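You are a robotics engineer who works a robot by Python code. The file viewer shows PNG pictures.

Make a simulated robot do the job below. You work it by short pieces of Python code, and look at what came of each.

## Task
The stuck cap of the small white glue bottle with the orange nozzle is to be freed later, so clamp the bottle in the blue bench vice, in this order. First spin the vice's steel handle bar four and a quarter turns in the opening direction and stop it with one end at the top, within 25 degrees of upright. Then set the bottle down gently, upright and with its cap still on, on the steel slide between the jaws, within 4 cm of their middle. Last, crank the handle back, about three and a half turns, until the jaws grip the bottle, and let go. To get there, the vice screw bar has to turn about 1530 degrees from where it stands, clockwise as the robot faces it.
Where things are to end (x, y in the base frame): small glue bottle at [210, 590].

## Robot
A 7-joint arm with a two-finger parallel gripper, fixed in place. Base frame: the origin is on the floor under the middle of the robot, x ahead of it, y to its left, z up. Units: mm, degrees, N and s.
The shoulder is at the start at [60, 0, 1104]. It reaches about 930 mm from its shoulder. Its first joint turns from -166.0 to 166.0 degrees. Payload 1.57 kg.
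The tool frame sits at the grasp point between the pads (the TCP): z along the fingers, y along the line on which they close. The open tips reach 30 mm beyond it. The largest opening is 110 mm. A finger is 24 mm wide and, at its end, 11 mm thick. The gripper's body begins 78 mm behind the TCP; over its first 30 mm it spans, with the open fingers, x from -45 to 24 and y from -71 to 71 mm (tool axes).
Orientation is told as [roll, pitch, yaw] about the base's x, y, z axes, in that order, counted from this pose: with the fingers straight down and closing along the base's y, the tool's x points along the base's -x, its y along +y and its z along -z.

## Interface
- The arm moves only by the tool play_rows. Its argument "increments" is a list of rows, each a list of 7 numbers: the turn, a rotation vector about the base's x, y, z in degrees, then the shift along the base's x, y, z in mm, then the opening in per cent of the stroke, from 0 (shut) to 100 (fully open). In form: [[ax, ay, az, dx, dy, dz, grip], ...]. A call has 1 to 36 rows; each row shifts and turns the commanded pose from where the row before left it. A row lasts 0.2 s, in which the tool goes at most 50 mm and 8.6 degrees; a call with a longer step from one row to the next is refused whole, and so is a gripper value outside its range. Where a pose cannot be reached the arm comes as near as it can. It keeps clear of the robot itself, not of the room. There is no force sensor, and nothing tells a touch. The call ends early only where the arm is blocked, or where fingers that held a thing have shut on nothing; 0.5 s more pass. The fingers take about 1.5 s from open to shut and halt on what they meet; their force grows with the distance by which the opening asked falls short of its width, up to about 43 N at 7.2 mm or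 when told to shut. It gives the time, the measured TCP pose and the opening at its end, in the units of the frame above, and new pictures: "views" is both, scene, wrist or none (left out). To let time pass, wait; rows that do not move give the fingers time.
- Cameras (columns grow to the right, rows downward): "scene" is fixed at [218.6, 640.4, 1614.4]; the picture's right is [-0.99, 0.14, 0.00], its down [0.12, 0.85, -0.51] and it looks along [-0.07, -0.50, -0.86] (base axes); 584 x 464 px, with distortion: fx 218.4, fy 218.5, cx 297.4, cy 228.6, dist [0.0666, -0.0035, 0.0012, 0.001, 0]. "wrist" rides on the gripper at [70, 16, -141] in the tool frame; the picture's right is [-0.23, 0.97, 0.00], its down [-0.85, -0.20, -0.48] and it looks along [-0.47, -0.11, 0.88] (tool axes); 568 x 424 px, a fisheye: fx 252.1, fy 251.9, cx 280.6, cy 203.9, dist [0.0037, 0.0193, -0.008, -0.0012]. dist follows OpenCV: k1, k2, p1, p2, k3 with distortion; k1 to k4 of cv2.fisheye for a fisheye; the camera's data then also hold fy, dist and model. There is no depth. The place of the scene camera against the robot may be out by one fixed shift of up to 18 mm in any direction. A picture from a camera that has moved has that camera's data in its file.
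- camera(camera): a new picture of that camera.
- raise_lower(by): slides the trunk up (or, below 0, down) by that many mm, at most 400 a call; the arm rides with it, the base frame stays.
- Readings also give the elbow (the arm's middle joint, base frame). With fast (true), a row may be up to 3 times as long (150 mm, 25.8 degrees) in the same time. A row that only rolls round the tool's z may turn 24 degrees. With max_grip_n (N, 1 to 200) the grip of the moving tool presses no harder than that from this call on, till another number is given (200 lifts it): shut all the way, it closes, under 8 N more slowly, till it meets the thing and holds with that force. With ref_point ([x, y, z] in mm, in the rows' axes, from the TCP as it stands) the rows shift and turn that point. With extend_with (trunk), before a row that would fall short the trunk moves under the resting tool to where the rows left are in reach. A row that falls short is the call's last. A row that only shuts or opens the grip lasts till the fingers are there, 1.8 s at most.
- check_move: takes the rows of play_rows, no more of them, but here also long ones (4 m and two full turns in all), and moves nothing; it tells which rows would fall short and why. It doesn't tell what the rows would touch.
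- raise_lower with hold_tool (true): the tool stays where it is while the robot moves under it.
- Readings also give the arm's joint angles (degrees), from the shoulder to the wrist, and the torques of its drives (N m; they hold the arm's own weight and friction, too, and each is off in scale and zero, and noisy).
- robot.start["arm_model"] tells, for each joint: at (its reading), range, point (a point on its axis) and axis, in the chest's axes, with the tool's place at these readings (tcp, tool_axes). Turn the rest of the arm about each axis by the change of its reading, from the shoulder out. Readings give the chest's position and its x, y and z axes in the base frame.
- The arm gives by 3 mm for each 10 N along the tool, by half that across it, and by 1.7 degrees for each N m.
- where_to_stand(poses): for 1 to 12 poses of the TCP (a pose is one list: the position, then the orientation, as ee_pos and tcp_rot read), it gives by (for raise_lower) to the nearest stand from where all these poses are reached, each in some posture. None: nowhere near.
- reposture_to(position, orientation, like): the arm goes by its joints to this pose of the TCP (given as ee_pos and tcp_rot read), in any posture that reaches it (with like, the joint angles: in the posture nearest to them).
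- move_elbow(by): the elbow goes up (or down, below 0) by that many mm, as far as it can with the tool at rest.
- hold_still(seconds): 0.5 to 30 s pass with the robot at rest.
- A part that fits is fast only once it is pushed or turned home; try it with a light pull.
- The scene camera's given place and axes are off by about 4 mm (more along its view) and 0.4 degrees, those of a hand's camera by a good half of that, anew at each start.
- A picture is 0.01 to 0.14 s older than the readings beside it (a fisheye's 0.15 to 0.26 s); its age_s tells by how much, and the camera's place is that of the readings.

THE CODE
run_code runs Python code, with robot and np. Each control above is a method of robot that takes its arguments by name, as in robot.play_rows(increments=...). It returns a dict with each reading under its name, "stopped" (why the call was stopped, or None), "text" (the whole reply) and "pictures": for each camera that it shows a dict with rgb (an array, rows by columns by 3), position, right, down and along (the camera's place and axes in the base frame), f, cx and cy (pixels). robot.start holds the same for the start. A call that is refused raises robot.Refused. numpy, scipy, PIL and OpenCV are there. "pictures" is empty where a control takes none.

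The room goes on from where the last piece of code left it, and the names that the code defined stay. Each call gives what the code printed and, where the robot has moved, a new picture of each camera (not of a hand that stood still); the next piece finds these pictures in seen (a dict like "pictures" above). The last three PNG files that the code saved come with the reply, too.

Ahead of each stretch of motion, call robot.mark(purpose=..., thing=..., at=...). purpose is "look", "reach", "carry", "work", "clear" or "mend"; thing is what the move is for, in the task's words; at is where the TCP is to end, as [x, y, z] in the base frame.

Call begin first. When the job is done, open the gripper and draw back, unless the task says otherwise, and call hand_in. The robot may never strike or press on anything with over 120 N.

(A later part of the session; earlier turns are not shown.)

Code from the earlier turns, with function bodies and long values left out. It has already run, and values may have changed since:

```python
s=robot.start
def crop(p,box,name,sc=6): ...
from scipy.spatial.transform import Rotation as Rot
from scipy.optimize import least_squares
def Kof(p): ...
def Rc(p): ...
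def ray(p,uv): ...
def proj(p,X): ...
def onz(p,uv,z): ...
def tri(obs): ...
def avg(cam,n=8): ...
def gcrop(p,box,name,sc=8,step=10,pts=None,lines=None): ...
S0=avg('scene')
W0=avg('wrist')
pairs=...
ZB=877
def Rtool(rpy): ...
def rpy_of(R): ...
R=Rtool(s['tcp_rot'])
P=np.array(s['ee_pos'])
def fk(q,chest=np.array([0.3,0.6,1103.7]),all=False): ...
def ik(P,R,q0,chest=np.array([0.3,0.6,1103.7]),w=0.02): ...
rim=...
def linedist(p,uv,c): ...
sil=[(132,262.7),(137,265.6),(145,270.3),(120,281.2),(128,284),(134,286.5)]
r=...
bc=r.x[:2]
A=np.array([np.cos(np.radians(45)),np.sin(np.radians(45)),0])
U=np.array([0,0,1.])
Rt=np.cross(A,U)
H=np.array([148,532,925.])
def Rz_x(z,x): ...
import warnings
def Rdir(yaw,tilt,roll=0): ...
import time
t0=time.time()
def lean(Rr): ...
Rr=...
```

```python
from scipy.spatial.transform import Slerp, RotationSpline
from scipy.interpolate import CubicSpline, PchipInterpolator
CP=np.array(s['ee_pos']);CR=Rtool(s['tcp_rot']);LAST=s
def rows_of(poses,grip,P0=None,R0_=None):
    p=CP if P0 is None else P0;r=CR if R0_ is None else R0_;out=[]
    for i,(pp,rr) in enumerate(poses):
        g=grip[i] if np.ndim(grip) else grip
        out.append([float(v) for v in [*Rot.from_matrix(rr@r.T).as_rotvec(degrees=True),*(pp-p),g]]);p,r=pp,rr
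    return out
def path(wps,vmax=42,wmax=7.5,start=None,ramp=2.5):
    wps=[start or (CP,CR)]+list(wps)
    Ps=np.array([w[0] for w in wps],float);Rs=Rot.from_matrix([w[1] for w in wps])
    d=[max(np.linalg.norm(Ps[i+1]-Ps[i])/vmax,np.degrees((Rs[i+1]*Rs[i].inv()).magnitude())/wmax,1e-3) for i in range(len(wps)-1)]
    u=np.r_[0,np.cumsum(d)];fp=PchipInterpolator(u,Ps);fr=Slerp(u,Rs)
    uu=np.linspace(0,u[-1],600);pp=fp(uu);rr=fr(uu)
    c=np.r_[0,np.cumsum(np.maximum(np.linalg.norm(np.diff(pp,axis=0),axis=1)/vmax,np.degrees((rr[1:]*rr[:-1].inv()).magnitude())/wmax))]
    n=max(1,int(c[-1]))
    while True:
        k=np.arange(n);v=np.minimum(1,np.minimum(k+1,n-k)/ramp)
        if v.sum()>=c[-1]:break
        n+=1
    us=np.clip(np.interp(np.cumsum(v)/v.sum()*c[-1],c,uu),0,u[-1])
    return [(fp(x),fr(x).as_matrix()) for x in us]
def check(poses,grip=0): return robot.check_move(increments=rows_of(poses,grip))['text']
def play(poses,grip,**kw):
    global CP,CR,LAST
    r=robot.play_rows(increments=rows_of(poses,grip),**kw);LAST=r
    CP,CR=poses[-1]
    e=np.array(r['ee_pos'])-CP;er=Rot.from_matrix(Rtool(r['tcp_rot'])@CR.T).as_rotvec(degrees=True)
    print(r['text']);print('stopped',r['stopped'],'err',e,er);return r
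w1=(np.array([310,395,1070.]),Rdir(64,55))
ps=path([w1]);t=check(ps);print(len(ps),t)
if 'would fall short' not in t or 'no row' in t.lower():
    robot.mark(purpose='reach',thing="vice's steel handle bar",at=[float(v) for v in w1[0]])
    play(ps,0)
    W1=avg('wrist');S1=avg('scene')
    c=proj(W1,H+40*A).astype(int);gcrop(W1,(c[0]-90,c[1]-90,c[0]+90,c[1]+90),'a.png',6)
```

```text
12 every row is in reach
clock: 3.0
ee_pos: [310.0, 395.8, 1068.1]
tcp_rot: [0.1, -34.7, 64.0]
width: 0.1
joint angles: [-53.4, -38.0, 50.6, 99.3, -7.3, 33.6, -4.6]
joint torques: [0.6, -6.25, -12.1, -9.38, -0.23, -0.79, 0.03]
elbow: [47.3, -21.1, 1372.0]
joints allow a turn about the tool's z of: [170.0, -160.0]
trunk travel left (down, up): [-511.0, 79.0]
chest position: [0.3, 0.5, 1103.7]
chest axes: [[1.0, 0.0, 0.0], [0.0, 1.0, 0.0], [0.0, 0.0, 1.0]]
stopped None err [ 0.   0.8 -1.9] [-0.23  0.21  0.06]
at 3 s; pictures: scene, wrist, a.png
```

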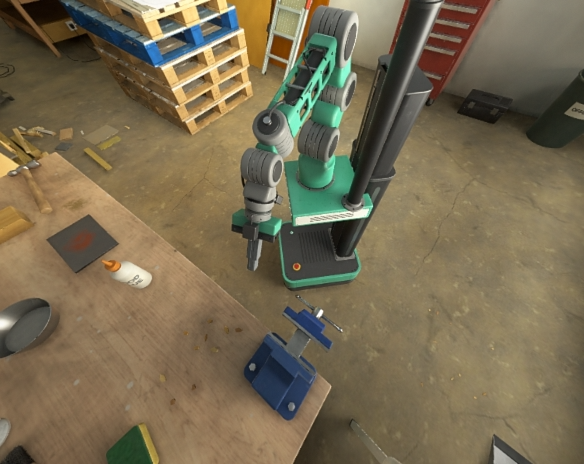

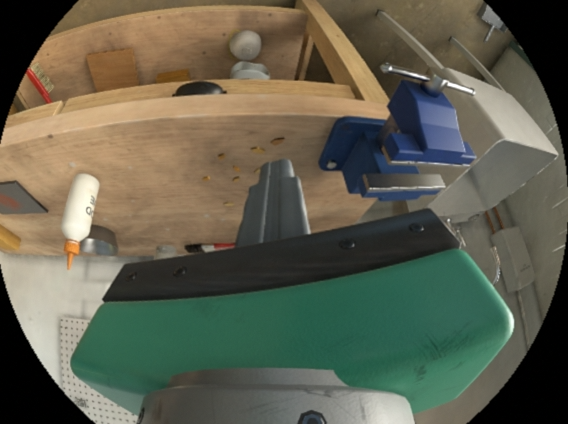

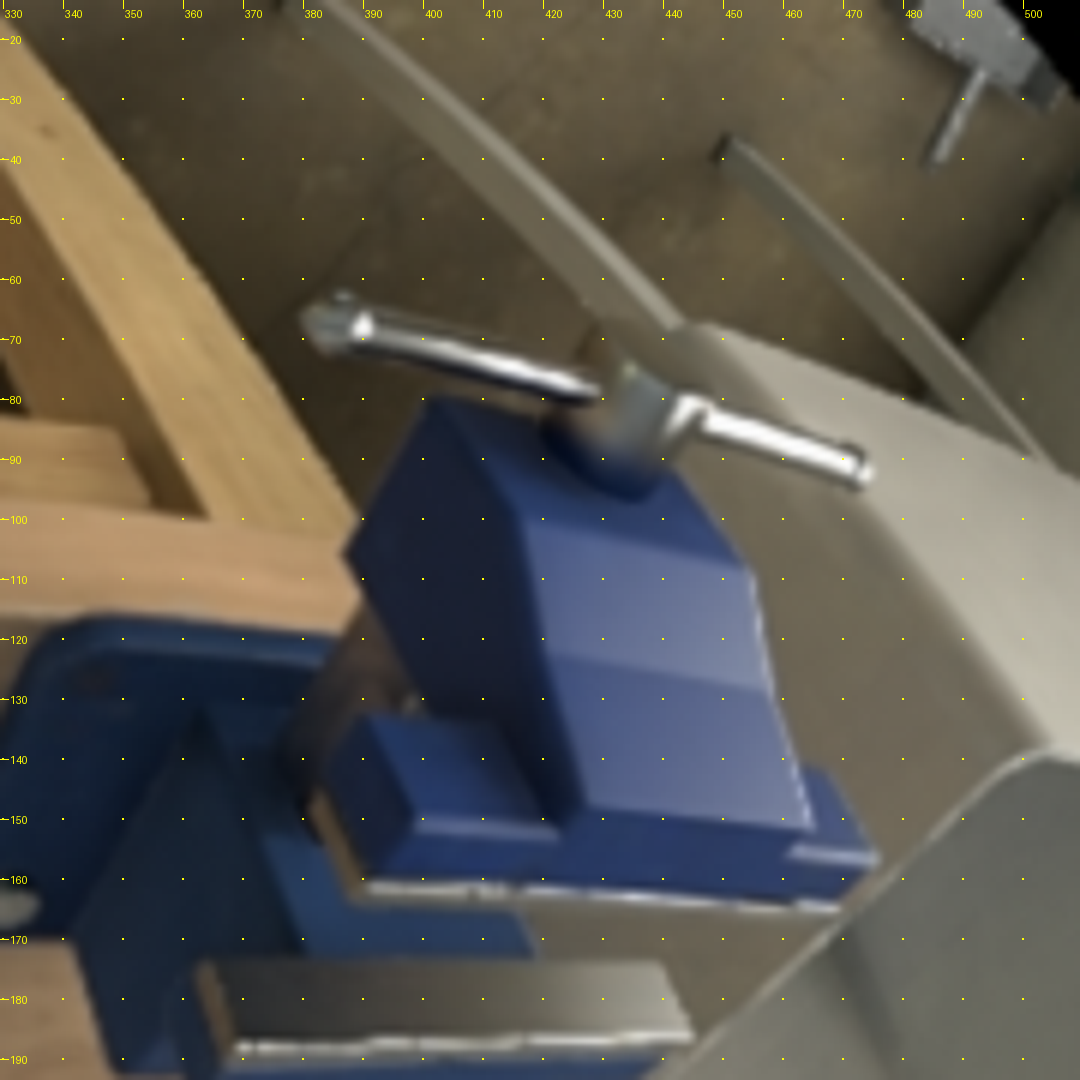

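```python
gcrop(W1,(190,125,300,215),'a.png',9)
gcrop(W1,(40,160,130,280),'b.png',8)
R1=Rtool(LAST['tcp_rot']);P1=np.array(LAST['ee_pos'])
gcrop(S1,(230,225,280,280),'c.png',16,5,pts=[P1+R1@np.array([x,y,30]) for x in(-12,12) for y in(-11,11)])
for n,a,b in [('ballR',(297,296),(385.3,67)),('ballL',(340.8,330),(472.5,91.5)),('mjR',(282,312.5),(388.3,163.5)),('mjL',(327.5,351),(469,165.3)),('fjR',(269,331.8),(367.8,187.5)),('fjL',(315,373.5),(445,186)),('earR',(287.3,305.6),(398.3,151)),('earL',(332.6,342.5),(476,156.3)),('frontR',(303.8,308.3),(416.5,100.5)),('frontL',(325,324.3),(455,108.5)),('topR',(297.3,313.7),(427,148)),('topL',(320.6,332),(465,151.5)),('noz',(102,260.3),(69,270))]:
    X,e=tri([(S0,a),(W1,b)]);print(n,X,np.array([(X-H)@A,(X-H)@Rt]),e)
```

```text
ballR [199.33 477.59 920.49] [-2.17 74.77] [array([-0.9,  0.2]), array([ 2.1, -1.2])]
ballL [ 88.05 587.98 921.74] [ -2.81 -81.98] [array([-0.6,  0.3]), array([ 1.1, -0.5])]
mjR [ 247.3   532.25 1001.91] [70.39 70.04] [array([-1.2,  0.1]), array([ 2.4, -1.2])]
mjL [ 144.28  632.92 1002.09] [ 68.73 -73.99] [array([ 0.1, -0. ]), array([-0.2,  0.1])]
fjR [285.38 571.57 999.41] [125.12  69.16] [array([-1.6,  0. ]), array([ 2.7, -1.3])]
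fjL [ 183.99  671.74 1001.71] [124.26 -73.37] [array([-0.6,  0.2]), array([ 0.9, -0.4])]
earR [ 231.24  517.31 1001.62] [48.47 69.24] [array([-1.1,  0.2]), array([ 2.3, -1.1])]
earL [ 130.06  617.82 1000.57] [ 48.   -73.37] [array([-0.7,  0.3]), array([ 1.3, -0.5])]
frontR [184.7  520.86 948.04] [18.07 33.83] [array([-0.6,  0.2]), array([ 1.3, -0.7])]
frontL [133.4  570.4  947.41] [ 16.83 -37.48] [array([-0.8,  0.4]), array([ 1.6, -0.7])]
topR [203.24 540.51 999.9 ] [45.08 33.04] [array([ 0.5, -0.2]), array([-1.1,  0.5])]
topL [151.6  590.77 999.63] [ 44.11 -39.01] [array([ 0.4, -0.1]), array([-0.6,  0.3])]
noz [ 695.75  335.3  1054.9 ] [248.23 526.41] [array([-0.4, -0.9]), array([ 1.2, -0.7])]
at 3 s; pictures: a.png, b.png, c.png
```

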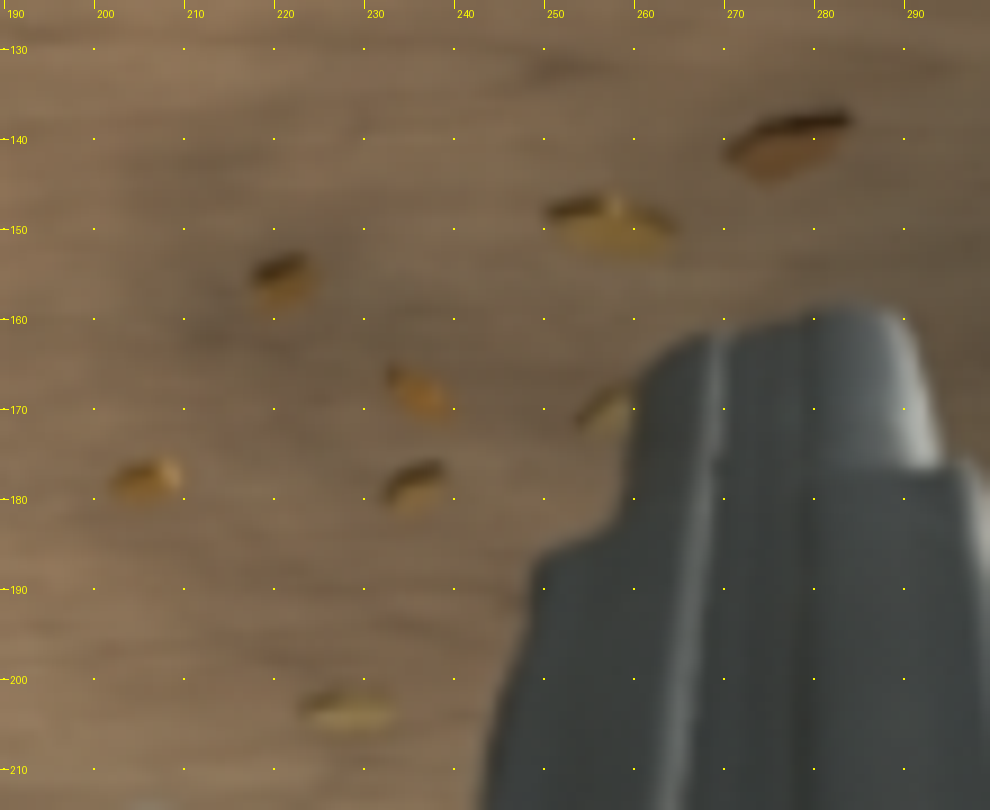

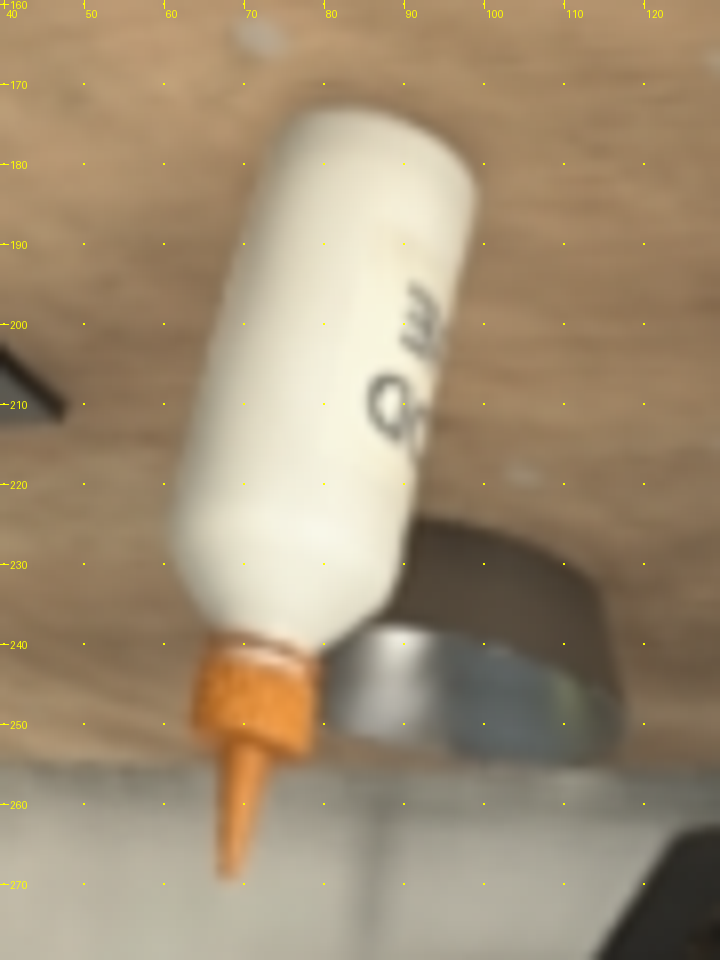

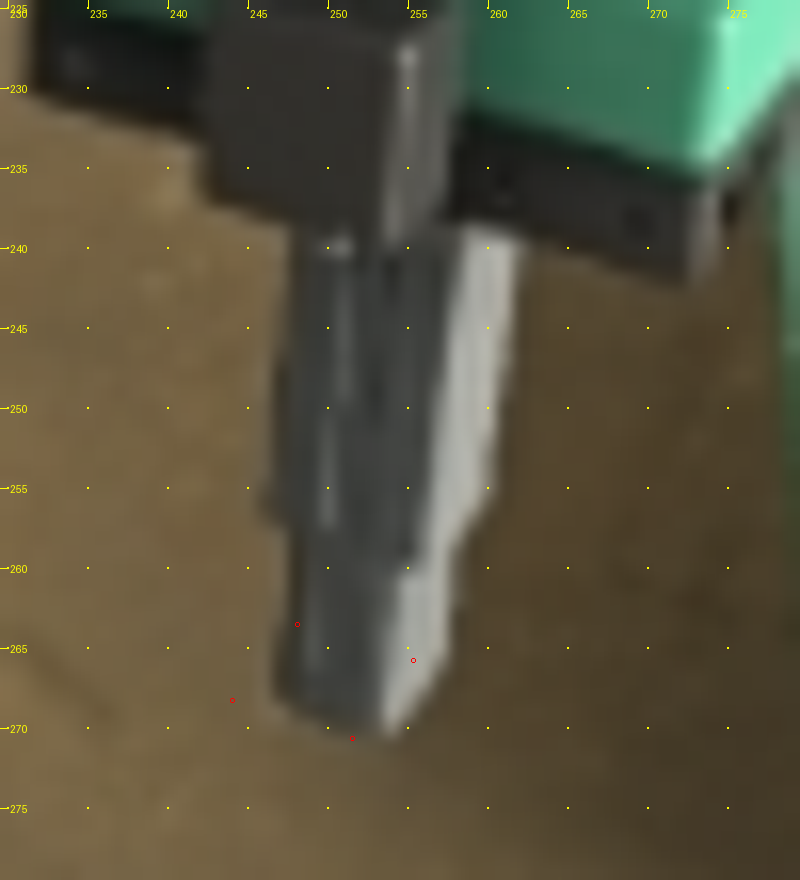

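```python
W0['kind']=W1['kind']='w';S0['kind']=S1['kind']='s'
CAL=np.zeros(12)
def cor(p,c=None):
    c=CAL if c is None else c;q=dict(p);M=Rc(p)
    d=c[:6] if p['model']!='fisheye' else c[6:]
    q['position']=p['position']+M@d[:3];M=M@Rot.from_rotvec(d[3:],degrees=True).as_matrix()
    q['right'],q['down'],q['along']=M.T;return q
OBS={}
for i,(a,b) in enumerate(pairs[:12]): OBS['c%d'%i]=[(S0,a),(W0,b)]
for i,b in {0:(276.7,140.8),1:(257.7,149.7),3:(221,156.2),4:(236,168.3),5:(235.7,178.8),6:(205.8,178),9:(228.3,203.4)}.items(): OBS['c%d'%i].append((W1,b))
OBS['spot']=[(S0,(156.5,267.3)),(W1,(72,164.3))]
OBS['noz']=[(S0,(102,260.3)),(W1,(68,269.3))]
for n,a,b in [('ballR',(297.3,296),(385.7,67)),('ballL',(340.6,330),(472.3,91.3)),('mjR',(281.8,312.5),(388.3,163.5)),('fjR',(268.7,331.8),(367.8,187.5)),('fjL',(315,373.5),(445,186)),('earR',(287.3,305.6),(398.3,151)),('earL',(332.6,342.5),(476,156.3)),('frontR',(303.8,308.3),(416.5,100.5)),('frontL',(325,324.3),(455,108.5))]: OBS[n]=[(S0,a),(W1,b)]
KN=[(S0,P+R@np.array([0,66,30]),(190,183)),(S0,P+R@np.array([0,-55,30]),(194.3,153.7)),(S1,P1+R1@np.array([-12,0,30]),(250.2,269.8)),
    (W1,P1+R1@np.array([12,0,30]),(276.5,160.3)),(W0,P+R@np.array([12,55,30]),(351,145.5)),(W0,P+R@np.array([12,-55,30]),(203.5,177.5))]
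def BA():
    global CAL,PT
    names=list(OBS);x0=np.r_[CAL,np.concatenate([tri(OBS[n])[0] for n in names])]
    def f(x):
        c=x[:12];o=[c/np.array([8,8,8,.4,.4,.4,2,2,2,.25,.25,.25])];cache={}
        g=lambda p:cache.setdefault(id(p),None) or cache.__setitem__(id(p),cor(p,c)) or cache[id(p)]
        for i,n in enumerate(names):
            for p,uv in OBS[n]: o.append((proj(g(p),x[12+3*i:15+3*i])-uv)/.6)
        for p,X,uv in KN:o.append((proj(g(p),X)-uv)/(.6 if p['model']!='fisheye' else 1.))
        return np.concatenate(o)
    r=least_squares(f,x0,loss='soft_l1');CAL=r.x[:12];PT={n:r.x[12+3*i:15+3*i] for i,n in enumerate(names)}
    print('CAL',CAL,'rms',np.sqrt(np.mean(r.fun**2)),r.fun[-2*len(KN):])
BA()
Hn=(PT['ballR']+PT['ballL'])/2
for n,X in PT.items():print(n,X,np.array([(X-Hn)@A,(X-Hn)@Rt,X[2]-Hn[2]]))
print(Hn)
```

```text
CAL [-4.95 -1.83  1.08 -0.   -0.1   0.02  0.53  0.83  1.57 -0.01  0.09  0.23] rms 0.31930452373711005 [ 0.91  0.26 -0.39 -0.17 -0.4   0.68 -0.68  0.05 -0.17 -0.38  0.51  0.62]
c0 [390.01 535.85 882.77] [175.31 167.33 -43.8 ]
c1 [425.48 530.27 882.79] [196.44 196.37 -43.78]
c2 [458.63 576.45 882.28] [252.54 187.15 -44.29]
c3 [476.95 498.03 881.97] [210.04 255.55 -44.6 ]
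c4 [484.6  540.62 882.09] [245.57 230.85 -44.48]
c5 [509.06 563.96 881.47] [279.37 231.64 -45.1 ]
c6 [544.11 519.86 880.98] [272.97 287.61 -45.59]
c7 [504.29 653.05 883.17] [339.   165.27 -43.4 ]
c8 [554.01 673.65 882.81] [388.72 185.86 -43.76]
c9 [589.05 619.59 881.89] [375.27 248.86 -44.68]
c10 [668.78 619.46 880.9 ] [431.55 305.33 -45.67]
c11 [662.37 665.74 879.92] [459.75 268.08 -46.64]
spot [667.95 294.98 878.49] [201.52 534.19 -48.08]
noz [ 701.98  333.87 1053.22] [253.08 530.75 126.65]
ballR [202.35 475.86 926.27] [ 0.2  77.06 -0.3 ]
ballL [ 93.09 584.56 926.87] [ -0.2  -77.06   0.3 ]
mjR [ 250.42  529.95 1005.2 ] [72.43 72.81 78.63]
fjR [ 288.64  569.24 1002.49] [127.24  72.05  75.92]
fjL [ 187.07  668.46 1004.91] [125.58 -69.93  78.34]
earR [ 234.36  515.03 1005.04] [50.53 71.99 78.47]
earL [ 134.19  614.48 1004.12] [ 50.02 -69.16  77.55]
frontR [187.82 518.4  952.84] [20.   36.71 26.27]
frontL [137.78 567.42 952.17] [ 19.28 -33.34  25.6 ]
[147.72 530.21 926.57]
at 3 s; pictures: none, as the robot has not moved
```

```python
H=np.array([147.7,530.2,926.0])
def onplane(p,uv,P0,n):
    d=ray(p,uv);return p['position']+d*((P0-p['position'])@n)/(d@n)
def loc(X): return np.array([(X-H)@A,(X-H)@Rt,(X-H)@U])
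for q in [(401.5,79.5),(416.5,100.5),(421.5,122),(427,148),(386.7,106)]: print(loc(onplane(cor(W1),q,H+36*Rt,Rt)))
def crank(th,back,rad=59,depth=12,y0=70,ya=7,tilt=12):
    t=np.radians(th);Rr=Rdir(y0-ya*np.sin(t),tilt)
    tip=H+(depth-back)*A+rad*(np.cos(t)*U+np.sin(t)*Rt)
    return tip-30*Rr[:,2],Rr
for y0,ya,tilt in [(70,7,12),(72,7,12),(70,7,20),(68,7,20),(72,7,5),(74,6,10)]:
  for back in (0,28):
    kw=dict(y0=y0,ya=ya,tilt=tilt)
    ps=[crank(45,35,90,**kw)]+[crank(th,back,**kw) for th in range(50,50+720,24)]
    print(kw,back,check(ps))
```

```text
[ 20.6   36.   -14.41]
[20.29 36.   26.28]
[30.86 36.   50.89]
[42.32 36.   79.17]
[ 66.6   36.   -14.32]
{'y0': 70, 'ya': 7, 'tilt': 12} 0 every row is in reach
{'y0': 70, 'ya': 7, 'tilt': 12} 28 would fall short: row 6, 7, 8, 21, 22, 23 (row 6: the arm would meet the robot's body; short by 19.0 mm and 2.0 degrees; another posture of the arm reaches the last pose; with extend_with the robot looks for a place from which the rows are in reach)
{'y0': 72, 'ya': 7, 'tilt': 12} 0 every row is in reach
{'y0': 72, 'ya': 7, 'tilt': 12} 28 would fall short: row 6, 7, 21 (row 6: the arm would meet the robot's body; short by 13.0 mm and 1.0 degrees; another posture of the arm reaches the last pose; with extend_with the robot looks for a place from which the rows are in reach)
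{'y0': 70, 'ya': 7, 'tilt': 20} 0 every row is in reach
{'y0': 70, 'ya': 7, 'tilt': 20} 28 every row is in reach
{'y0': 68, 'ya': 7, 'tilt': 20} 0 every row is in reach
{'y0': 68, 'ya': 7, 'tilt': 20} 28 every row is in reach
{'y0': 72, 'ya': 7, 'tilt': 5} 0 every row is in reach
{'y0': 72, 'ya': 7, 'tilt': 5} 28 would fall short: row 4, 5, 6, 7, 8, 9, 10, 19, 20, 21, 22, 23, 24, 25 (row 4: the arm would meet the robot's body; short by 17.0 mm and 0.0 degrees; another posture of the arm reaches the last pose; with extend_with the robot looks for a place from which the rows are in reach)
{'y0': 74, 'ya': 6, 'tilt': 10} 0 every row is in reach
{'y0': 74, 'ya': 6, 'tilt': 10} 28 would fall short: row 6, 7, 8, 9, 21, 22, 23, 24 (row 6: the arm would meet the robot's body; short by 24.0 mm and 2.0 degrees; another posture of the arm reaches the last pose; with extend_with the robot looks for a place from which the rows are in reach)
at 3 s; pictures: scene, wrist
```

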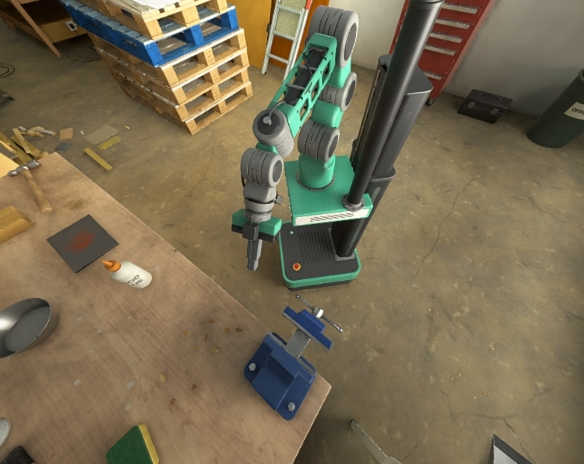

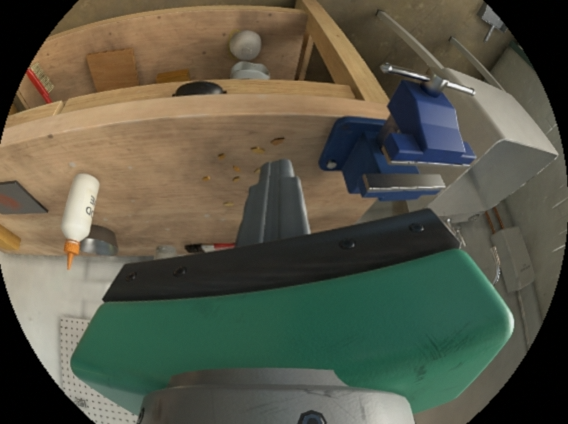

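```python
def crank(th,back,rad=58,depth=13,y0=68,ya=8,t0=16,ta=7):
    t=np.radians(th);Rr=Rdir(y0-ya*np.sin(t),t0-ta*np.cos(t))
    tip=H+(depth-back)*A+rad*(np.cos(t)*U+np.sin(t)*Rt)
    return tip-30*Rr[:,2],Rr
def fdist(X,Pp,Rr):
    L=(X-Pp)@Rr;o=[]
    for c,h in [((0,0,-24),(12,11,54)),((0,0,-36),(12,15,42))]:
        q=np.abs(L-c)-h;o.append(np.linalg.norm(np.maximum(q,0),axis=1)+np.minimum(q.max(1),0))
    return np.minimum(*o),L
def barang(Pp,Rr,back,th,sg):
    rs=np.arange(15,78.,1);rb=np.where(rs>76.5,6.5,4.5)
    for d in np.arange(50,-20,-.25):
        t=np.radians(th+sg*d);X=H-back*A+rs[:,None]*(np.cos(t)*U+np.sin(t)*Rt)
        ds,L=fdist(X,Pp,Rr);i=np.argmin(ds-rb)
        if ds[i]<rb[i]:return d,rs[i],round(30-L[i,2],1)
jaw=np.array([[np.interp(z,[-15,26,51,79],[20,20,31,43])+dx,y,z] for z in np.arange(-15,79,2.) for y in np.arange(-36,37,2.) for dx in (0,5,10)])
def jawclear(Pp,Rr,back): return round(fdist(H-back*A+jaw@np.array([A,Rt,U]),Pp,Rr)[0].min(),1)
for th in range(0,360,20):
    Pp,Rr=crank(th,0);print(th,round(lean(Rr)),barang(Pp,Rr,0,th,1),barang(Pp,Rr,0,th,-1),jawclear(Pp,Rr,0))
for kw in [dict(y0=68,ya=8,t0=16,ta=7),dict(y0=66,ya=8,t0=16,ta=7),dict(y0=64,ya=9,t0=16,ta=7),dict(y0=66,ya=10,t0=13,ta=9)]:
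  for back in (0,34):
    ps=[crank(45,35,90,**kw)]+[crank(th,back,**kw) for th in range(50,50+720,24)]
    print(kw,back,check(ps)[:150])
```

```text
0 25 (np.float64(25.5), np.float64(58.0), np.float64(20.6)) (np.float64(13.5), np.float64(47.0), np.float64(5.7)) 12.2
20 22 (np.float64(23.0), np.float64(58.0), np.float64(16.8)) (np.float64(13.0), np.float64(69.0), np.float64(10.4)) 11.4
40 21 (np.float64(20.25), np.float64(64.0), np.float64(15.3)) (np.float64(16.75), np.float64(65.0), np.float64(11.5)) 11.1
60 20 (np.float64(16.25), np.float64(68.0), np.float64(13.7)) (np.float64(19.75), np.float64(61.0), np.float64(13.1)) 11.3
80 21 (np.float64(14.75), np.float64(49.0), np.float64(6.4)) (np.float64(21.75), np.float64(55.0), np.float64(14.3)) 11.9
100 23 (np.float64(16.5), np.float64(53.0), np.float64(5.6)) (np.float64(22.0), np.float64(50.0), np.float64(16.0)) 11.5
120 25 (np.float64(16.75), np.float64(57.0), np.float64(4.7)) (np.float64(25.75), np.float64(71.0), np.float64(25.1)) 7.2
140 28 (np.float64(15.25), np.float64(61.0), np.float64(4.2)) (np.float64(31.5), np.float64(62.0), np.float64(26.7)) 18.0
160 30 (np.float64(12.75), np.float64(65.0), np.float64(3.7)) (np.float64(36.0), np.float64(53.0), np.float64(28.5)) 25.5
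180 32 (np.float64(15.25), np.float64(42.0), np.float64(13.9)) (np.float64(38.0), np.float64(42.0), np.float64(30.0)) 28.3
200 34 (np.float64(20.0), np.float64(46.0), np.float64(14.3)) (np.float64(34.5), np.float64(32.0), np.float64(31.0)) 25.0
220 35 (np.float64(21.75), np.float64(51.0), np.float64(14.7)) (np.float64(29.5), np.float64(47.0), np.float64(22.6)) 15.9
240 35 (np.float64(22.75), np.float64(25.0), np.float64(31.2)) (np.float64(28.5), np.float64(40.0), np.float64(22.7)) 4.9
260 35 (np.float64(36.25), np.float64(32.0), np.float64(31.8)) (np.float64(21.75), np.float64(34.0), np.float64(22.2)) 10.7
280 34 (np.float64(39.25), np.float64(42.0), np.float64(31.1)) (np.float64(14.25), np.float64(63.0), np.float64(4.2)) 10.7
300 32 (np.float64(37.0), np.float64(53.0), np.float64(29.7)) (np.float64(16.0), np.float64(59.0), np.float64(4.4)) 4.8
320 30 (np.float64(32.25), np.float64(62.0), np.float64(27.8)) (np.float64(16.75), np.float64(55.0), np.float64(4.6)) 6.2
340 27 (np.float64(29.0), np.float64(47.0), np.float64(21.9)) (np.float64(16.0), np.float64(51.0), np.float64(5.0)) 10.4
{'y0': 68, 'ya': 8, 't0': 16, 'ta': 7} 0 every row is in reach
{'y0': 68, 'ya': 8, 't0': 16, 'ta': 7} 34 would fall short: row 2, 3, 4, 15, 16, 17, 18, 19, 20, 30, 31 (row 2: the arm would meet the robot's body; short by 21.0 mm and 0.0 degrees; the last 
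{'y0': 66, 'ya': 8, 't0': 16, 'ta': 7} 0 would fall short: row 1 (row 1: the arm would meet the robot's body; short by 4.0 mm and 1.0 degrees; another posture of the arm reaches the last pose
{'y0': 66, 'ya': 8, 't0': 16, 'ta': 7} 34 would fall short: row 1, 2, 3, 4, 5, 13, 14, 15, 16, 17, 18, 19, 20, 21, 28, 29, 30, 31 (row 1: the arm would meet the robot's body; short by 4.0 mm a
{'y0': 64, 'ya': 9, 't0': 16, 'ta': 7} 0 would fall short: row 1 (row 1: the arm would meet the robot's body; short by 12.0 mm and 3.0 degrees; another posture of the arm reaches the last pos
{'y0': 64, 'ya': 9, 't0': 16, 'ta': 7} 34 would fall short: row 1, 2, 3, 4, 5, 6, 7, 8, 9, 10, 11, 12, 13, 14, 15, 16, 17, 18, 19, 20, 21, 22, 23, 27, 28, 29, 30, 31 (row 1: the arm would meet
{'y0': 66, 'ya': 10, 't0': 13, 'ta': 9} 0 would fall short: row 1 (row 1: the arm would meet the robot's body; short by 13.0 mm and 4.0 degrees; another posture of the arm reaches the last pos
{'y0': 66, 'ya': 10, 't0': 13, 'ta': 9} 34 would fall short: row 1, 2, 3, 4, 5, 6, 7, 13, 14, 15, 16, 17, 18, 19, 20, 21, 22, 28, 29, 30, 31 (row 1: the arm would meet the robot's body; short b
at 3 s; pictures: scene, wrist
```

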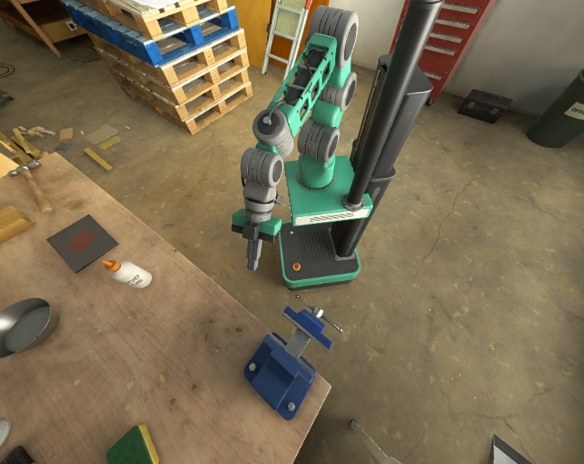

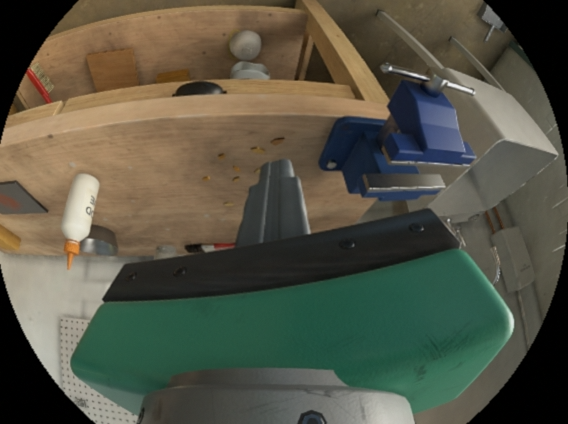

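```python
def crank(th,back,rad=58,L=20,y0=69,ya=7,t0=19,ta=3):
    t=np.radians(th);Rr=Rdir(y0-ya*np.sin(t),t0-ta*np.cos(t))
    C=H-back*A+rad*(np.cos(t)*U+np.sin(t)*Rt)
    return C+(L-30)*Rr[:,2],Rr
for th in range(0,360,15):
    Pp,Rr=crank(th,0);print(th,round(lean(Rr)),np.array(barang(Pp,Rr,0,th,1)),np.array(barang(Pp,Rr,0,th,-1)),jawclear(Pp,Rr,0))
for kw in [dict(),dict(y0=68),dict(y0=67,ya=6,t0=20,ta=0),dict(y0=70,ya=6,t0=17,ta=4)]:
  for back in (0,26,34):
    ps=[crank(45,25,90,**kw)]+[crank(th,back,**kw) for th in range(50,50+720,24)]
    print(kw,back,check(ps)[:150])
```

```text
0 29 [24.25 51.   25.  ] [21.5 45.   9.1] 7.0
15 27 [24.25 55.   23.5 ] [17.25 42.   10.1 ] 6.3
30 26 [22.75 60.   22.4 ] [18.5 63.  17.7] 4.1
45 25 [20.25 65.   21.6 ] [20. 60. 19.] 4.1
60 25 [18.25 64.   18.8 ] [20.75 56.   20.  ] 3.3
75 25 [19.5 44.  10.8] [20.75 52.   20.9 ] 3.3
90 25 [22.25 48.   10.3 ] [19.25 48.   21.6 ] 5.0
105 26 [23.25 53.   10.  ] [18.25 72.   30.9 ] 3.1
120 27 [23.  58.   9.5] [21.75 68.   31.7 ] 9.3
135 28 [21.5 63.   9.1] [24.75 63.   32.4 ] 19.7
150 29 [19.25 67.    8.9 ] [27.  57.  33.2] 26.9
165 31 [17.  46.  17.9] [28.25 51.   34.  ] 31.5
180 32 [19.75 49.   18.2 ] [27.75 45.   34.7 ] 33.1
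195 33 [20.75 53.   18.4 ] [24.5 39.  35.2] 31.1
210 34 [20.75 57.   18.7 ] [23.25 60.   26.  ] 25.8
225 35 [19.5 61.  19. ] [24.5 55.  26. ] 18.0
240 36 [17.5 65.  19. ] [24.5 50.  25.8] 12.3
255 36 [23.75 37.   36.3 ] [23.  45.  25.6] 14.1
270 36 [28.25 42.   36.7 ] [19.5 42.  24.4] 15.3
285 35 [29.75 49.   36.4 ] [18.75 70.    7.2 ] 14.5
300 34 [29.  55.  35.9] [21.25 65.    7.6 ] 11.3
315 33 [26.75 61.   35.1 ] [23.25 60.    7.7 ] 3.1
330 32 [23.75 67.   34.2 ] [24.25 55.    8.  ] 3.8
345 30 [23.  46.  26.1] [23.75 50.    8.5 ] 6.1
{} 0 every row is in reach
{} 26 every row is in reach
{} 34 every row is in reach
{'y0': 68} 0 every row is in reach
{'y0': 68} 26 every row is in reach
{'y0': 68} 34 every row is in reach
{'y0': 67, 'ya': 6, 't0': 20, 'ta': 0} 0 every row is in reach
{'y0': 67, 'ya': 6, 't0': 20, 'ta': 0} 26 every row is in reach
{'y0': 67, 'ya': 6, 't0': 20, 'ta': 0} 34 every row is in reach
{'y0': 70, 'ya': 6, 't0': 17, 'ta': 4} 0 every row is in reach
{'y0': 70, 'ya': 6, 't0': 17, 'ta': 4} 26 every row is in reach
{'y0': 70, 'ya': 6, 't0': 17, 'ta': 4} 34 every row is in reach
at 3 s; pictures: scene, wrist
```

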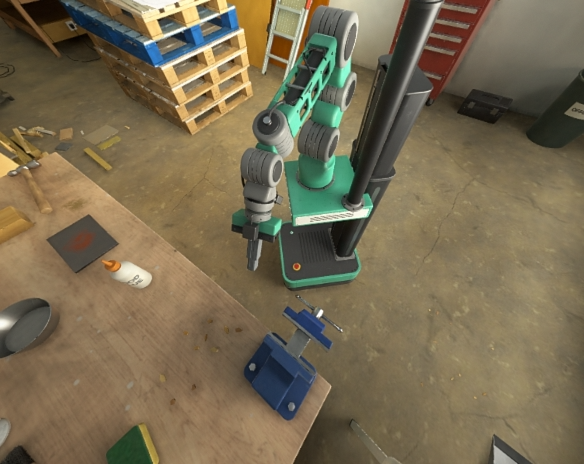

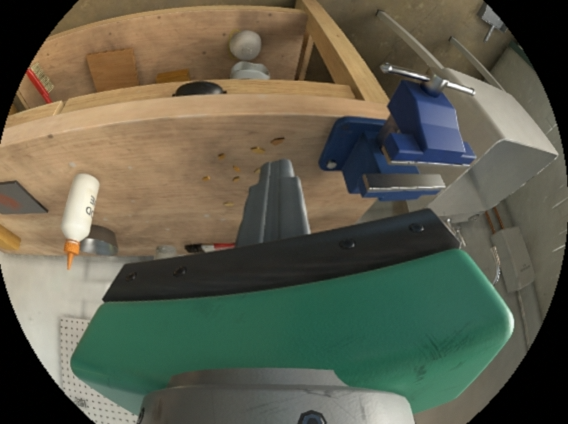

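```python
TH=np.arange(0,361,45)
per=lambda v:CubicSpline(TH,v+[v[0]],bc_type='periodic')
radCW,LCW=per([60,61,63,60,57,57,59,59]),per([16,17,20,23,20,16,15,15])
radCC,LCC=per([63,60,60,58,58,58,58,62]),per([21,17,16,15,15,17,22,21])
def cw(th,back): return crank(th,back,float(radCW(th%360)),float(LCW(th%360)))
def ccw(th,back): return crank(th,back,float(radCC(th%360)),float(LCC(th%360)))
for th in range(0,360,15):
    a,b=cw(th,0),ccw(th,0);print(th,np.array(barang(*a,0,th,1)),jawclear(*a,0),'|',np.array(barang(*b,0,th,-1)),jawclear(*b,0))
w2=crank(50,0,66,12)
ps=path([w2],vmax=35,wmax=7,ramp=3);t=check(ps);print(len(ps),t)
if t.startswith('every'):
    robot.mark(purpose='reach',thing="vice's steel handle bar",at=[float(v) for v in w2[0]])
    play(ps,0)
    W2=avg('wrist');S2=avg('scene');R2=Rtool(LAST['tcp_rot']);P2=np.array(LAST['ee_pos'])
    vp=[PT[n] for n in ('ballR','ballL','mjR','fjR','fjL','earR','earL','frontR','frontL')]+[H]
    gcrop(cor(W2),(230,70,450,250),'a.png',5,pts=vp)
    gcrop(cor(S2),(270,270,350,365),'b.png',10,5,pts=vp+[P2+R2@np.array([x,y,30]) for x in(-12,12) for y in(-11,11)])
```

```text
0 [22.  54.  21.2] 11.4 | [19.5 50.  10.1] 8.1
15 [20.75 60.   20.7 ] 10.7 | [15.75 46.   10.  ] 8.0
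30 [19.75 59.   17.5 ] 8.2 | [17.75 66.   16.2 ] 6.6
45 [19.  63.  16.7] 8.4 | [19.25 62.   16.1 ] 8.0
60 [17.25 67.   16.4 ] 7.1 | [20. 57. 16.] 7.7
75 [17.5 48.   9.5] 8.1 | [20.  54.  17.1] 7.7
90 [20.25 53.   10.4 ] 9.9 | [18.5 50.  17.7] 9.4
105 [21.5 57.  11.3] 6.7 | [18.75 77.   28.  ] 7.5
120 [21.75 61.   12.  ] 11.2 | [21.5 68.  26.8] 9.8
135 [20.75 65.   12.1 ] 21.2 | [24.75 63.   27.4 ] 19.7
150 [19.  68.  11.4] 27.5 | [27.25 57.   28.1 ] 26.7
165 [18.  44.  19.8] 31.2 | [28.25 51.   28.8 ] 31.9
180 [20.25 48.   18.2 ] 32.2 | [27.75 45.   29.7 ] 33.4
195 [21.5 52.  16.7] 30.0 | [24.5 39.  30.5] 31.6
210 [21.25 56.   15.6 ] 25.2 | [22.5 57.  22.9] 26.5
225 [19.75 60.   15.  ] 17.3 | [24.5 54.  23.5] 18.0
240 [17.5 64.  14.8] 12.0 | [24.75 50.   24.6 ] 12.0
255 [23.5 38.  31.2] 16.8 | [23.25 45.   26.1 ] 13.6
270 [27.5 43.  31.6] 18.0 | [19.5 42.  26.4] 14.7
285 [29.  50.  31.3] 17.4 | [18.25 71.    9.4 ] 14.2
300 [28.5 56.  30.8] 12.1 | [20.5 68.   8.8] 13.3
315 [26.5 62.  30.2] 5.4 | [22.  64.   8.6] 5.8
330 [23.25 68.   29.4 ] 8.4 | [22.25 60.    8.9 ] 4.5
345 [21.75 51.   22.7 ] 10.6 | [21.5 55.   9.7] 7.0
8 every row is in reach
clock: 5.0
ee_pos: [176.4, 479.7, 973.5]
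tcp_rot: [0.0, -73.0, 63.6]
width: 0.1
joint angles: [-97.1, -38.1, 81.0, 102.8, 37.3, -29.6, 31.5]
joint torques: [0.13, -5.96, -12.57, -7.22, 1.24, -1.04, 0.09]
elbow: [57.2, 36.4, 1319.5]
joints allow a turn about the tool's z of: [140.0, -220.0]
trunk travel left (down, up): [-511.0, 79.0]
chest position: [0.2, 0.6, 1103.7]
chest axes: [[1.0, 0.0, 0.0001], [0.0, 1.0, -0.0001], [-0.0001, 0.0001, 1.0]]
stopped None err [ 0.59  0.67 -0.21] [ 0.06 -0.03 -0.04]
at 5 s; pictures: scene, wrist, a.png, b.png
```

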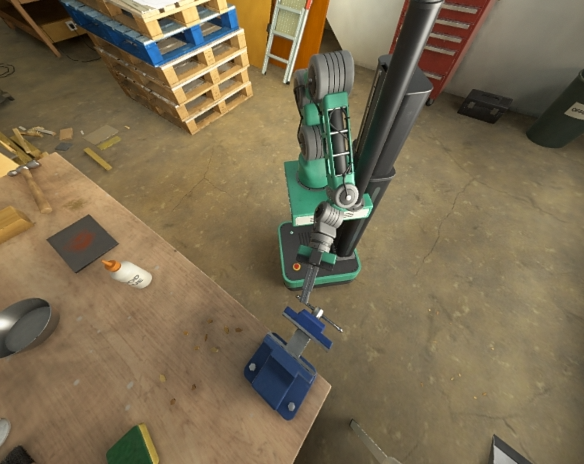

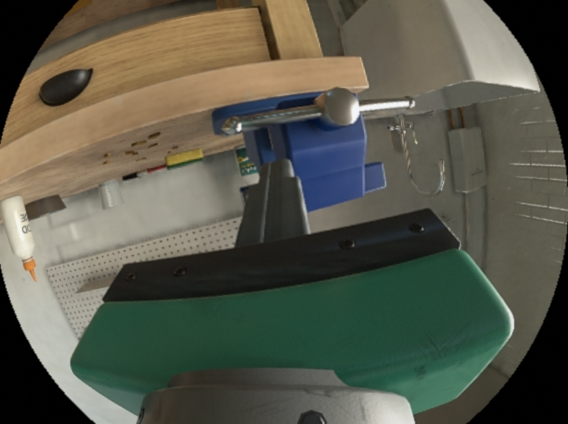

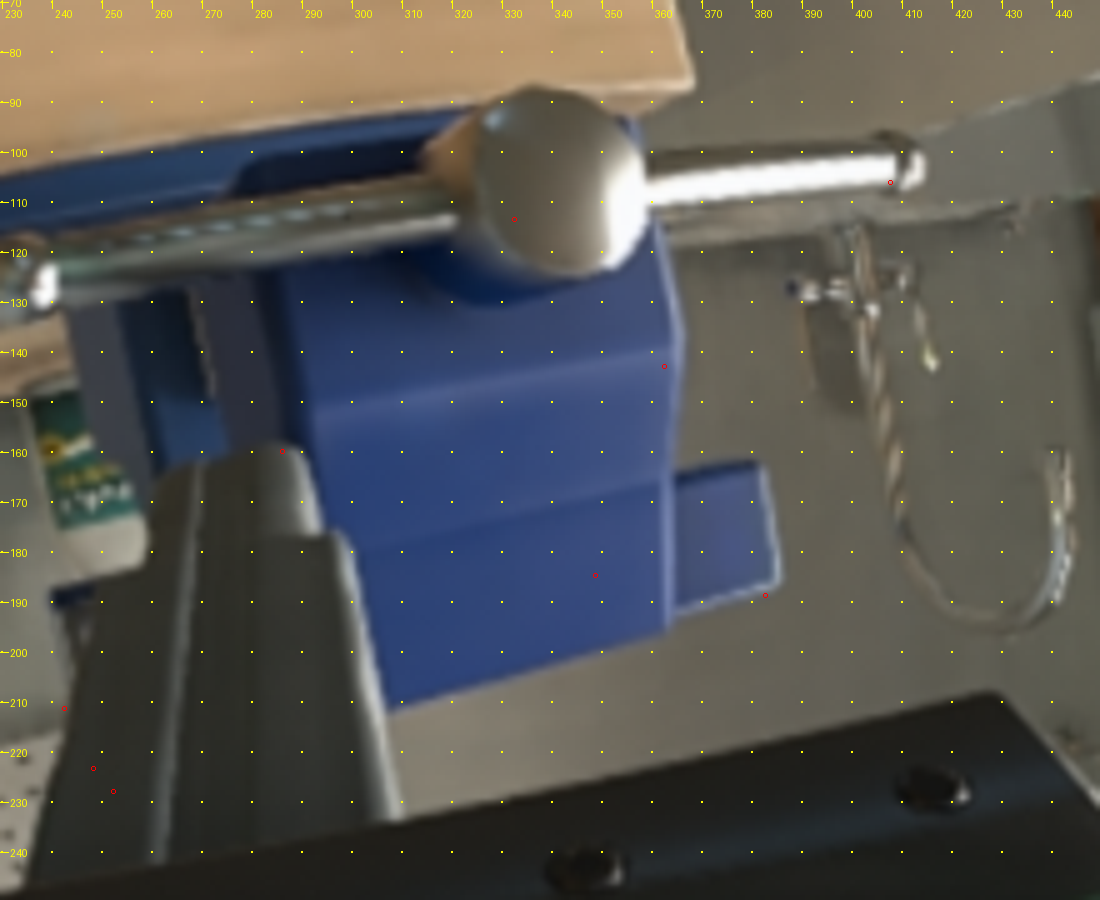

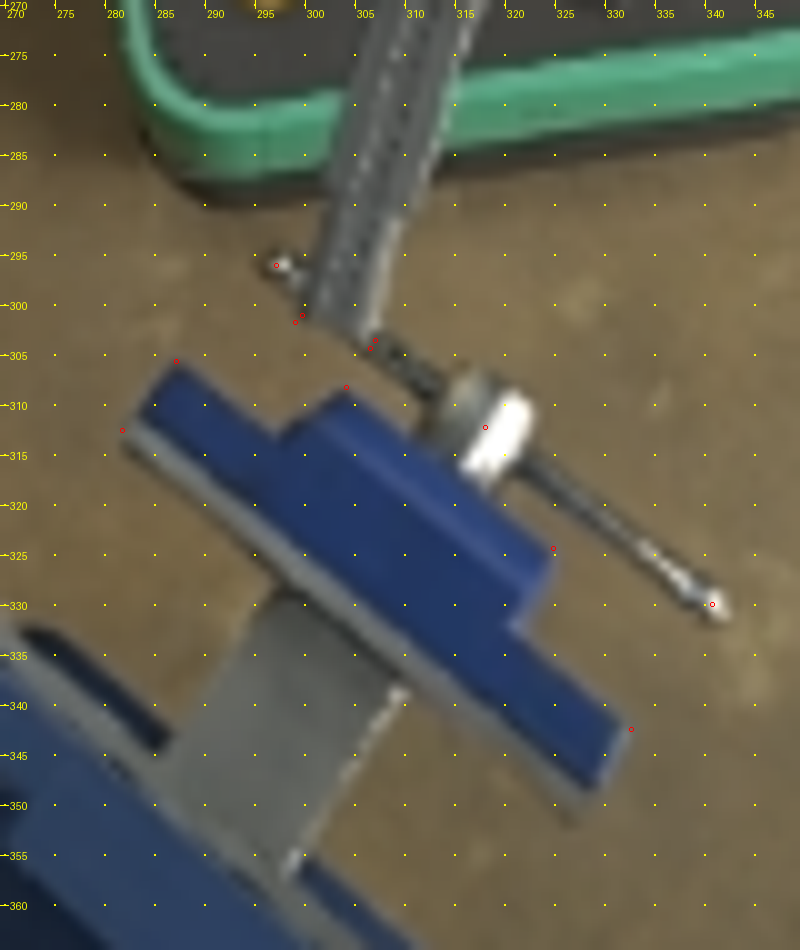

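```python
gcrop(W2,(205,100,265,150),'a.png',14,5)
gcrop(W2,(0,185,70,295),'b.png',8,5)
for n,q in [('ballL',(408.5,102)),('ballR',(231.5,125.3)),('earL',(385.7,186)),('frontL',(366,138.5)),('noz',(35.3,280.5))]: OBS[n].append((W2,q))
KN.append((S2,P2+R2@np.array([-12,0,30]),(303,302.8)))
BA()
for n,X in PT.items():print(n,X,loc(X))
print((PT['ballR']+PT['ballL'])/2)
```

```text
CAL [-5.01 -2.1  -4.94 -0.14  0.04  0.06  0.01  0.48  1.59 -0.16  0.27  0.28] rms 0.5037911566585166 [ 1.35  0.25 -0.22  0.05 -0.46 -0.66 -0.77 -0.13 -0.26 -0.57  0.33  0.48 -1.24 -1.7 ]
c0 [390.92 539.02 881.01] [178.22 165.74 -44.99]
c1 [426.57 533.32 881.21] [199.4  194.99 -44.79]
c2 [459.76 580.18 880.62] [256.   185.32 -45.38]
c3 [478.3  500.74 880.55] [212.94 254.6  -45.45]
c4 [486.04 543.76 880.69] [248.83 229.65 -45.31]
c5 [510.64 567.32 880.15] [282.88 230.39 -45.85]
c6 [545.83 522.81 879.74] [276.29 286.75 -46.26]
c7 [505.82 657.4  881.84] [343.17 163.29 -44.16]
c8 [555.85 678.07 881.8 ] [393.17 184.05 -44.2 ]
c9 [591.1  623.45 880.87] [379.47 247.59 -45.13]
c10 [671.08 623.23 880.38] [435.87 304.3  -45.62]
c11 [664.71 669.86 879.47] [464.34 266.82 -46.53]
spot [669.67 296.48 877.23] [203.83 534.36 -48.77]
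noz [ 705.39  335.55 1051.85] [256.71 531.99 125.85]
ballR [201.33 480.65 921.25] [ 2.89 72.96 -4.75]
ballL [ 91.13 589.28 923.53] [  1.77 -81.77  -2.47]
mjR [ 250.33  533.15 1004.02] [74.65 70.48 78.02]
fjR [ 288.91  572.78 1001.54] [129.96  69.74  75.54]
fjL [ 186.04  673.22 1004.25] [128.24 -74.02  78.25]
earR [ 234.1   518.11 1003.75] [52.54 69.64 77.75]
earL [ 131.57  619.27 1003.04] [ 51.57 -74.39  77.04]
frontR [186.96 521.71 950.84] [21.75 33.76 24.84]
frontL [135.09 572.54 949.37] [ 21.02 -38.86  23.37]
[146.23 534.97 922.39]
at 5 s; pictures: a.png, b.png
```

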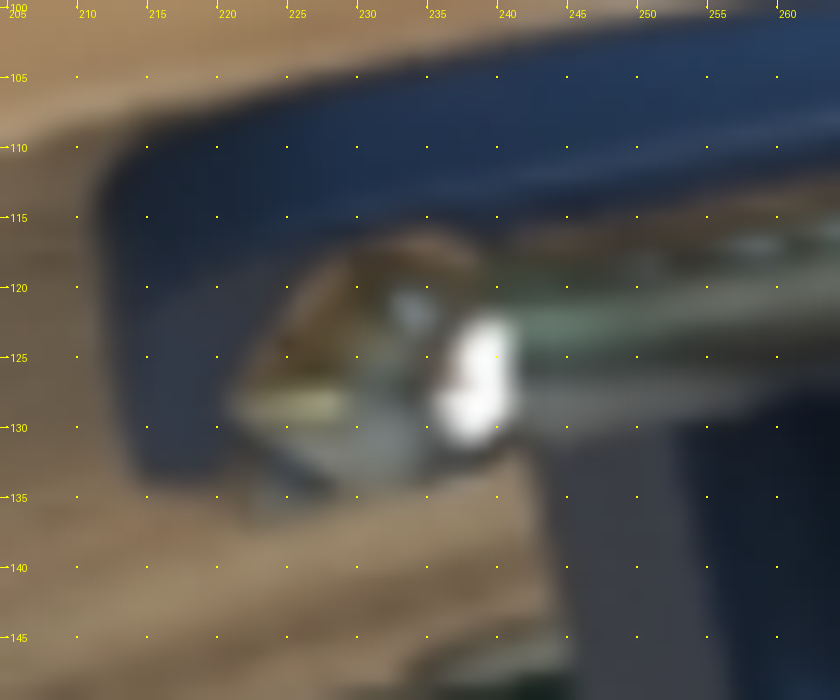

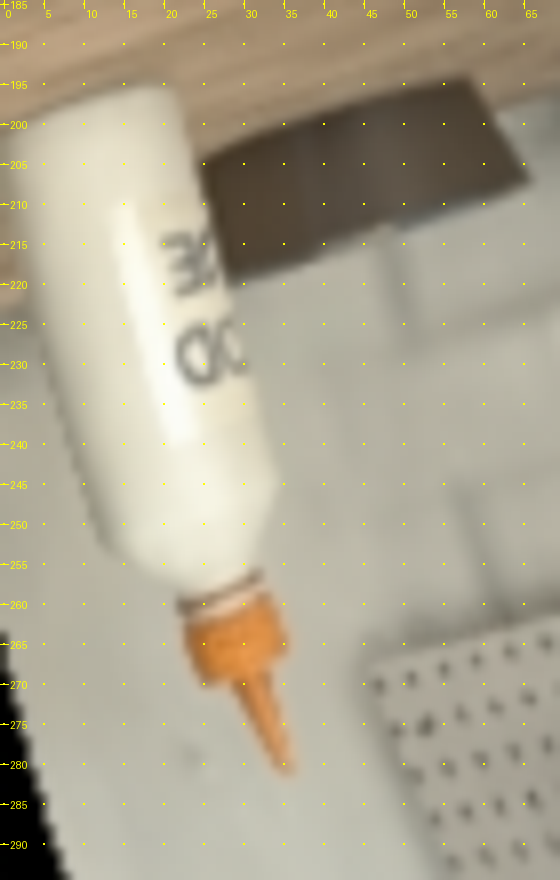

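```python
H=np.array([146.7,533.4,922.5]);PITCH=6.0
def prof(a,b,v,up=3,dn=4):
    n=max(1,int(abs(b-a)/v))
    while True:
        k=np.arange(n);w=np.minimum(1,np.minimum((k+1)/up,(n-k)/dn))
        if w.sum()*v>=abs(b-a):break
        n+=1
    return a+(b-a)*np.cumsum(w)/w.sum()
bk=lambda th:max(0,(th-72)/360*PITCH)
ps=[cw(th,bk(th)) for th in prof(50,432,18,4,4)]
ps[0]=((ps[0][0]+crank(54.5,0,66,12)[0])/2,ps[0][1])
t=check(ps);print(len(ps),t)
def barpts(ang,back):
    t=np.radians(ang);d=np.cos(t)*U+np.sin(t)*Rt;return [H-back*A+77*d,H-back*A,H-back*A-77*d]
def look(ang,back):
    global Wl,Sl
    Wl=avg('wrist',4);Sl=avg('scene',8)
    vp=barpts(ang,back)+[PT[n]-back*A for n in ('mjR','earR','earL','frontR','frontL')]+[PT['fjR'],PT['fjL']]
    c=proj(cor(Wl),H-back*A).astype(int)
    gcrop(cor(Wl),(c[0]-130,c[1]-115,c[0]+130,c[1]+135),'a.png',4,20,pts=vp)
    gcrop(cor(Sl),(260,275,360,385),'b.png',9,5,pts=vp)
if t.startswith('every'):
    robot.mark(purpose='work',thing="vice's steel handle bar",at=[float(v) for v in ps[-1][0]])
    play(ps,0);look(90,6);W3,S3=Wl,Sl
```

```text
25 every row is in reach
clock: 10.5
ee_pos: [181.1, 478.6, 945.3]
tcp_rot: [-0.3, -72.0, 62.7]
width: 0.1
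joint angles: [-97.6, -32.7, 84.2, 98.4, 39.8, -31.2, 35.5]
joint torques: [0.11, -6.83, -12.67, -6.5, 1.13, -0.84, 0.0]
elbow: [54.6, 61.1, 1305.5]
joints allow a turn about the tool's z of: [140.0, -230.0]
trunk travel left (down, up): [-511.0, 79.0]
chest position: [0.2, 0.3, 1107.3]
chest axes: [[1.0, -0.0004, 0.0], [0.0004, 1.0, 0.0], [0.0, 0.0, 1.0]]
stopped None err [ 1.65  1.15 -0.08] [ 0.02 -0.12  0.07]
at 11 s; pictures: scene, wrist, a.png, b.png
```

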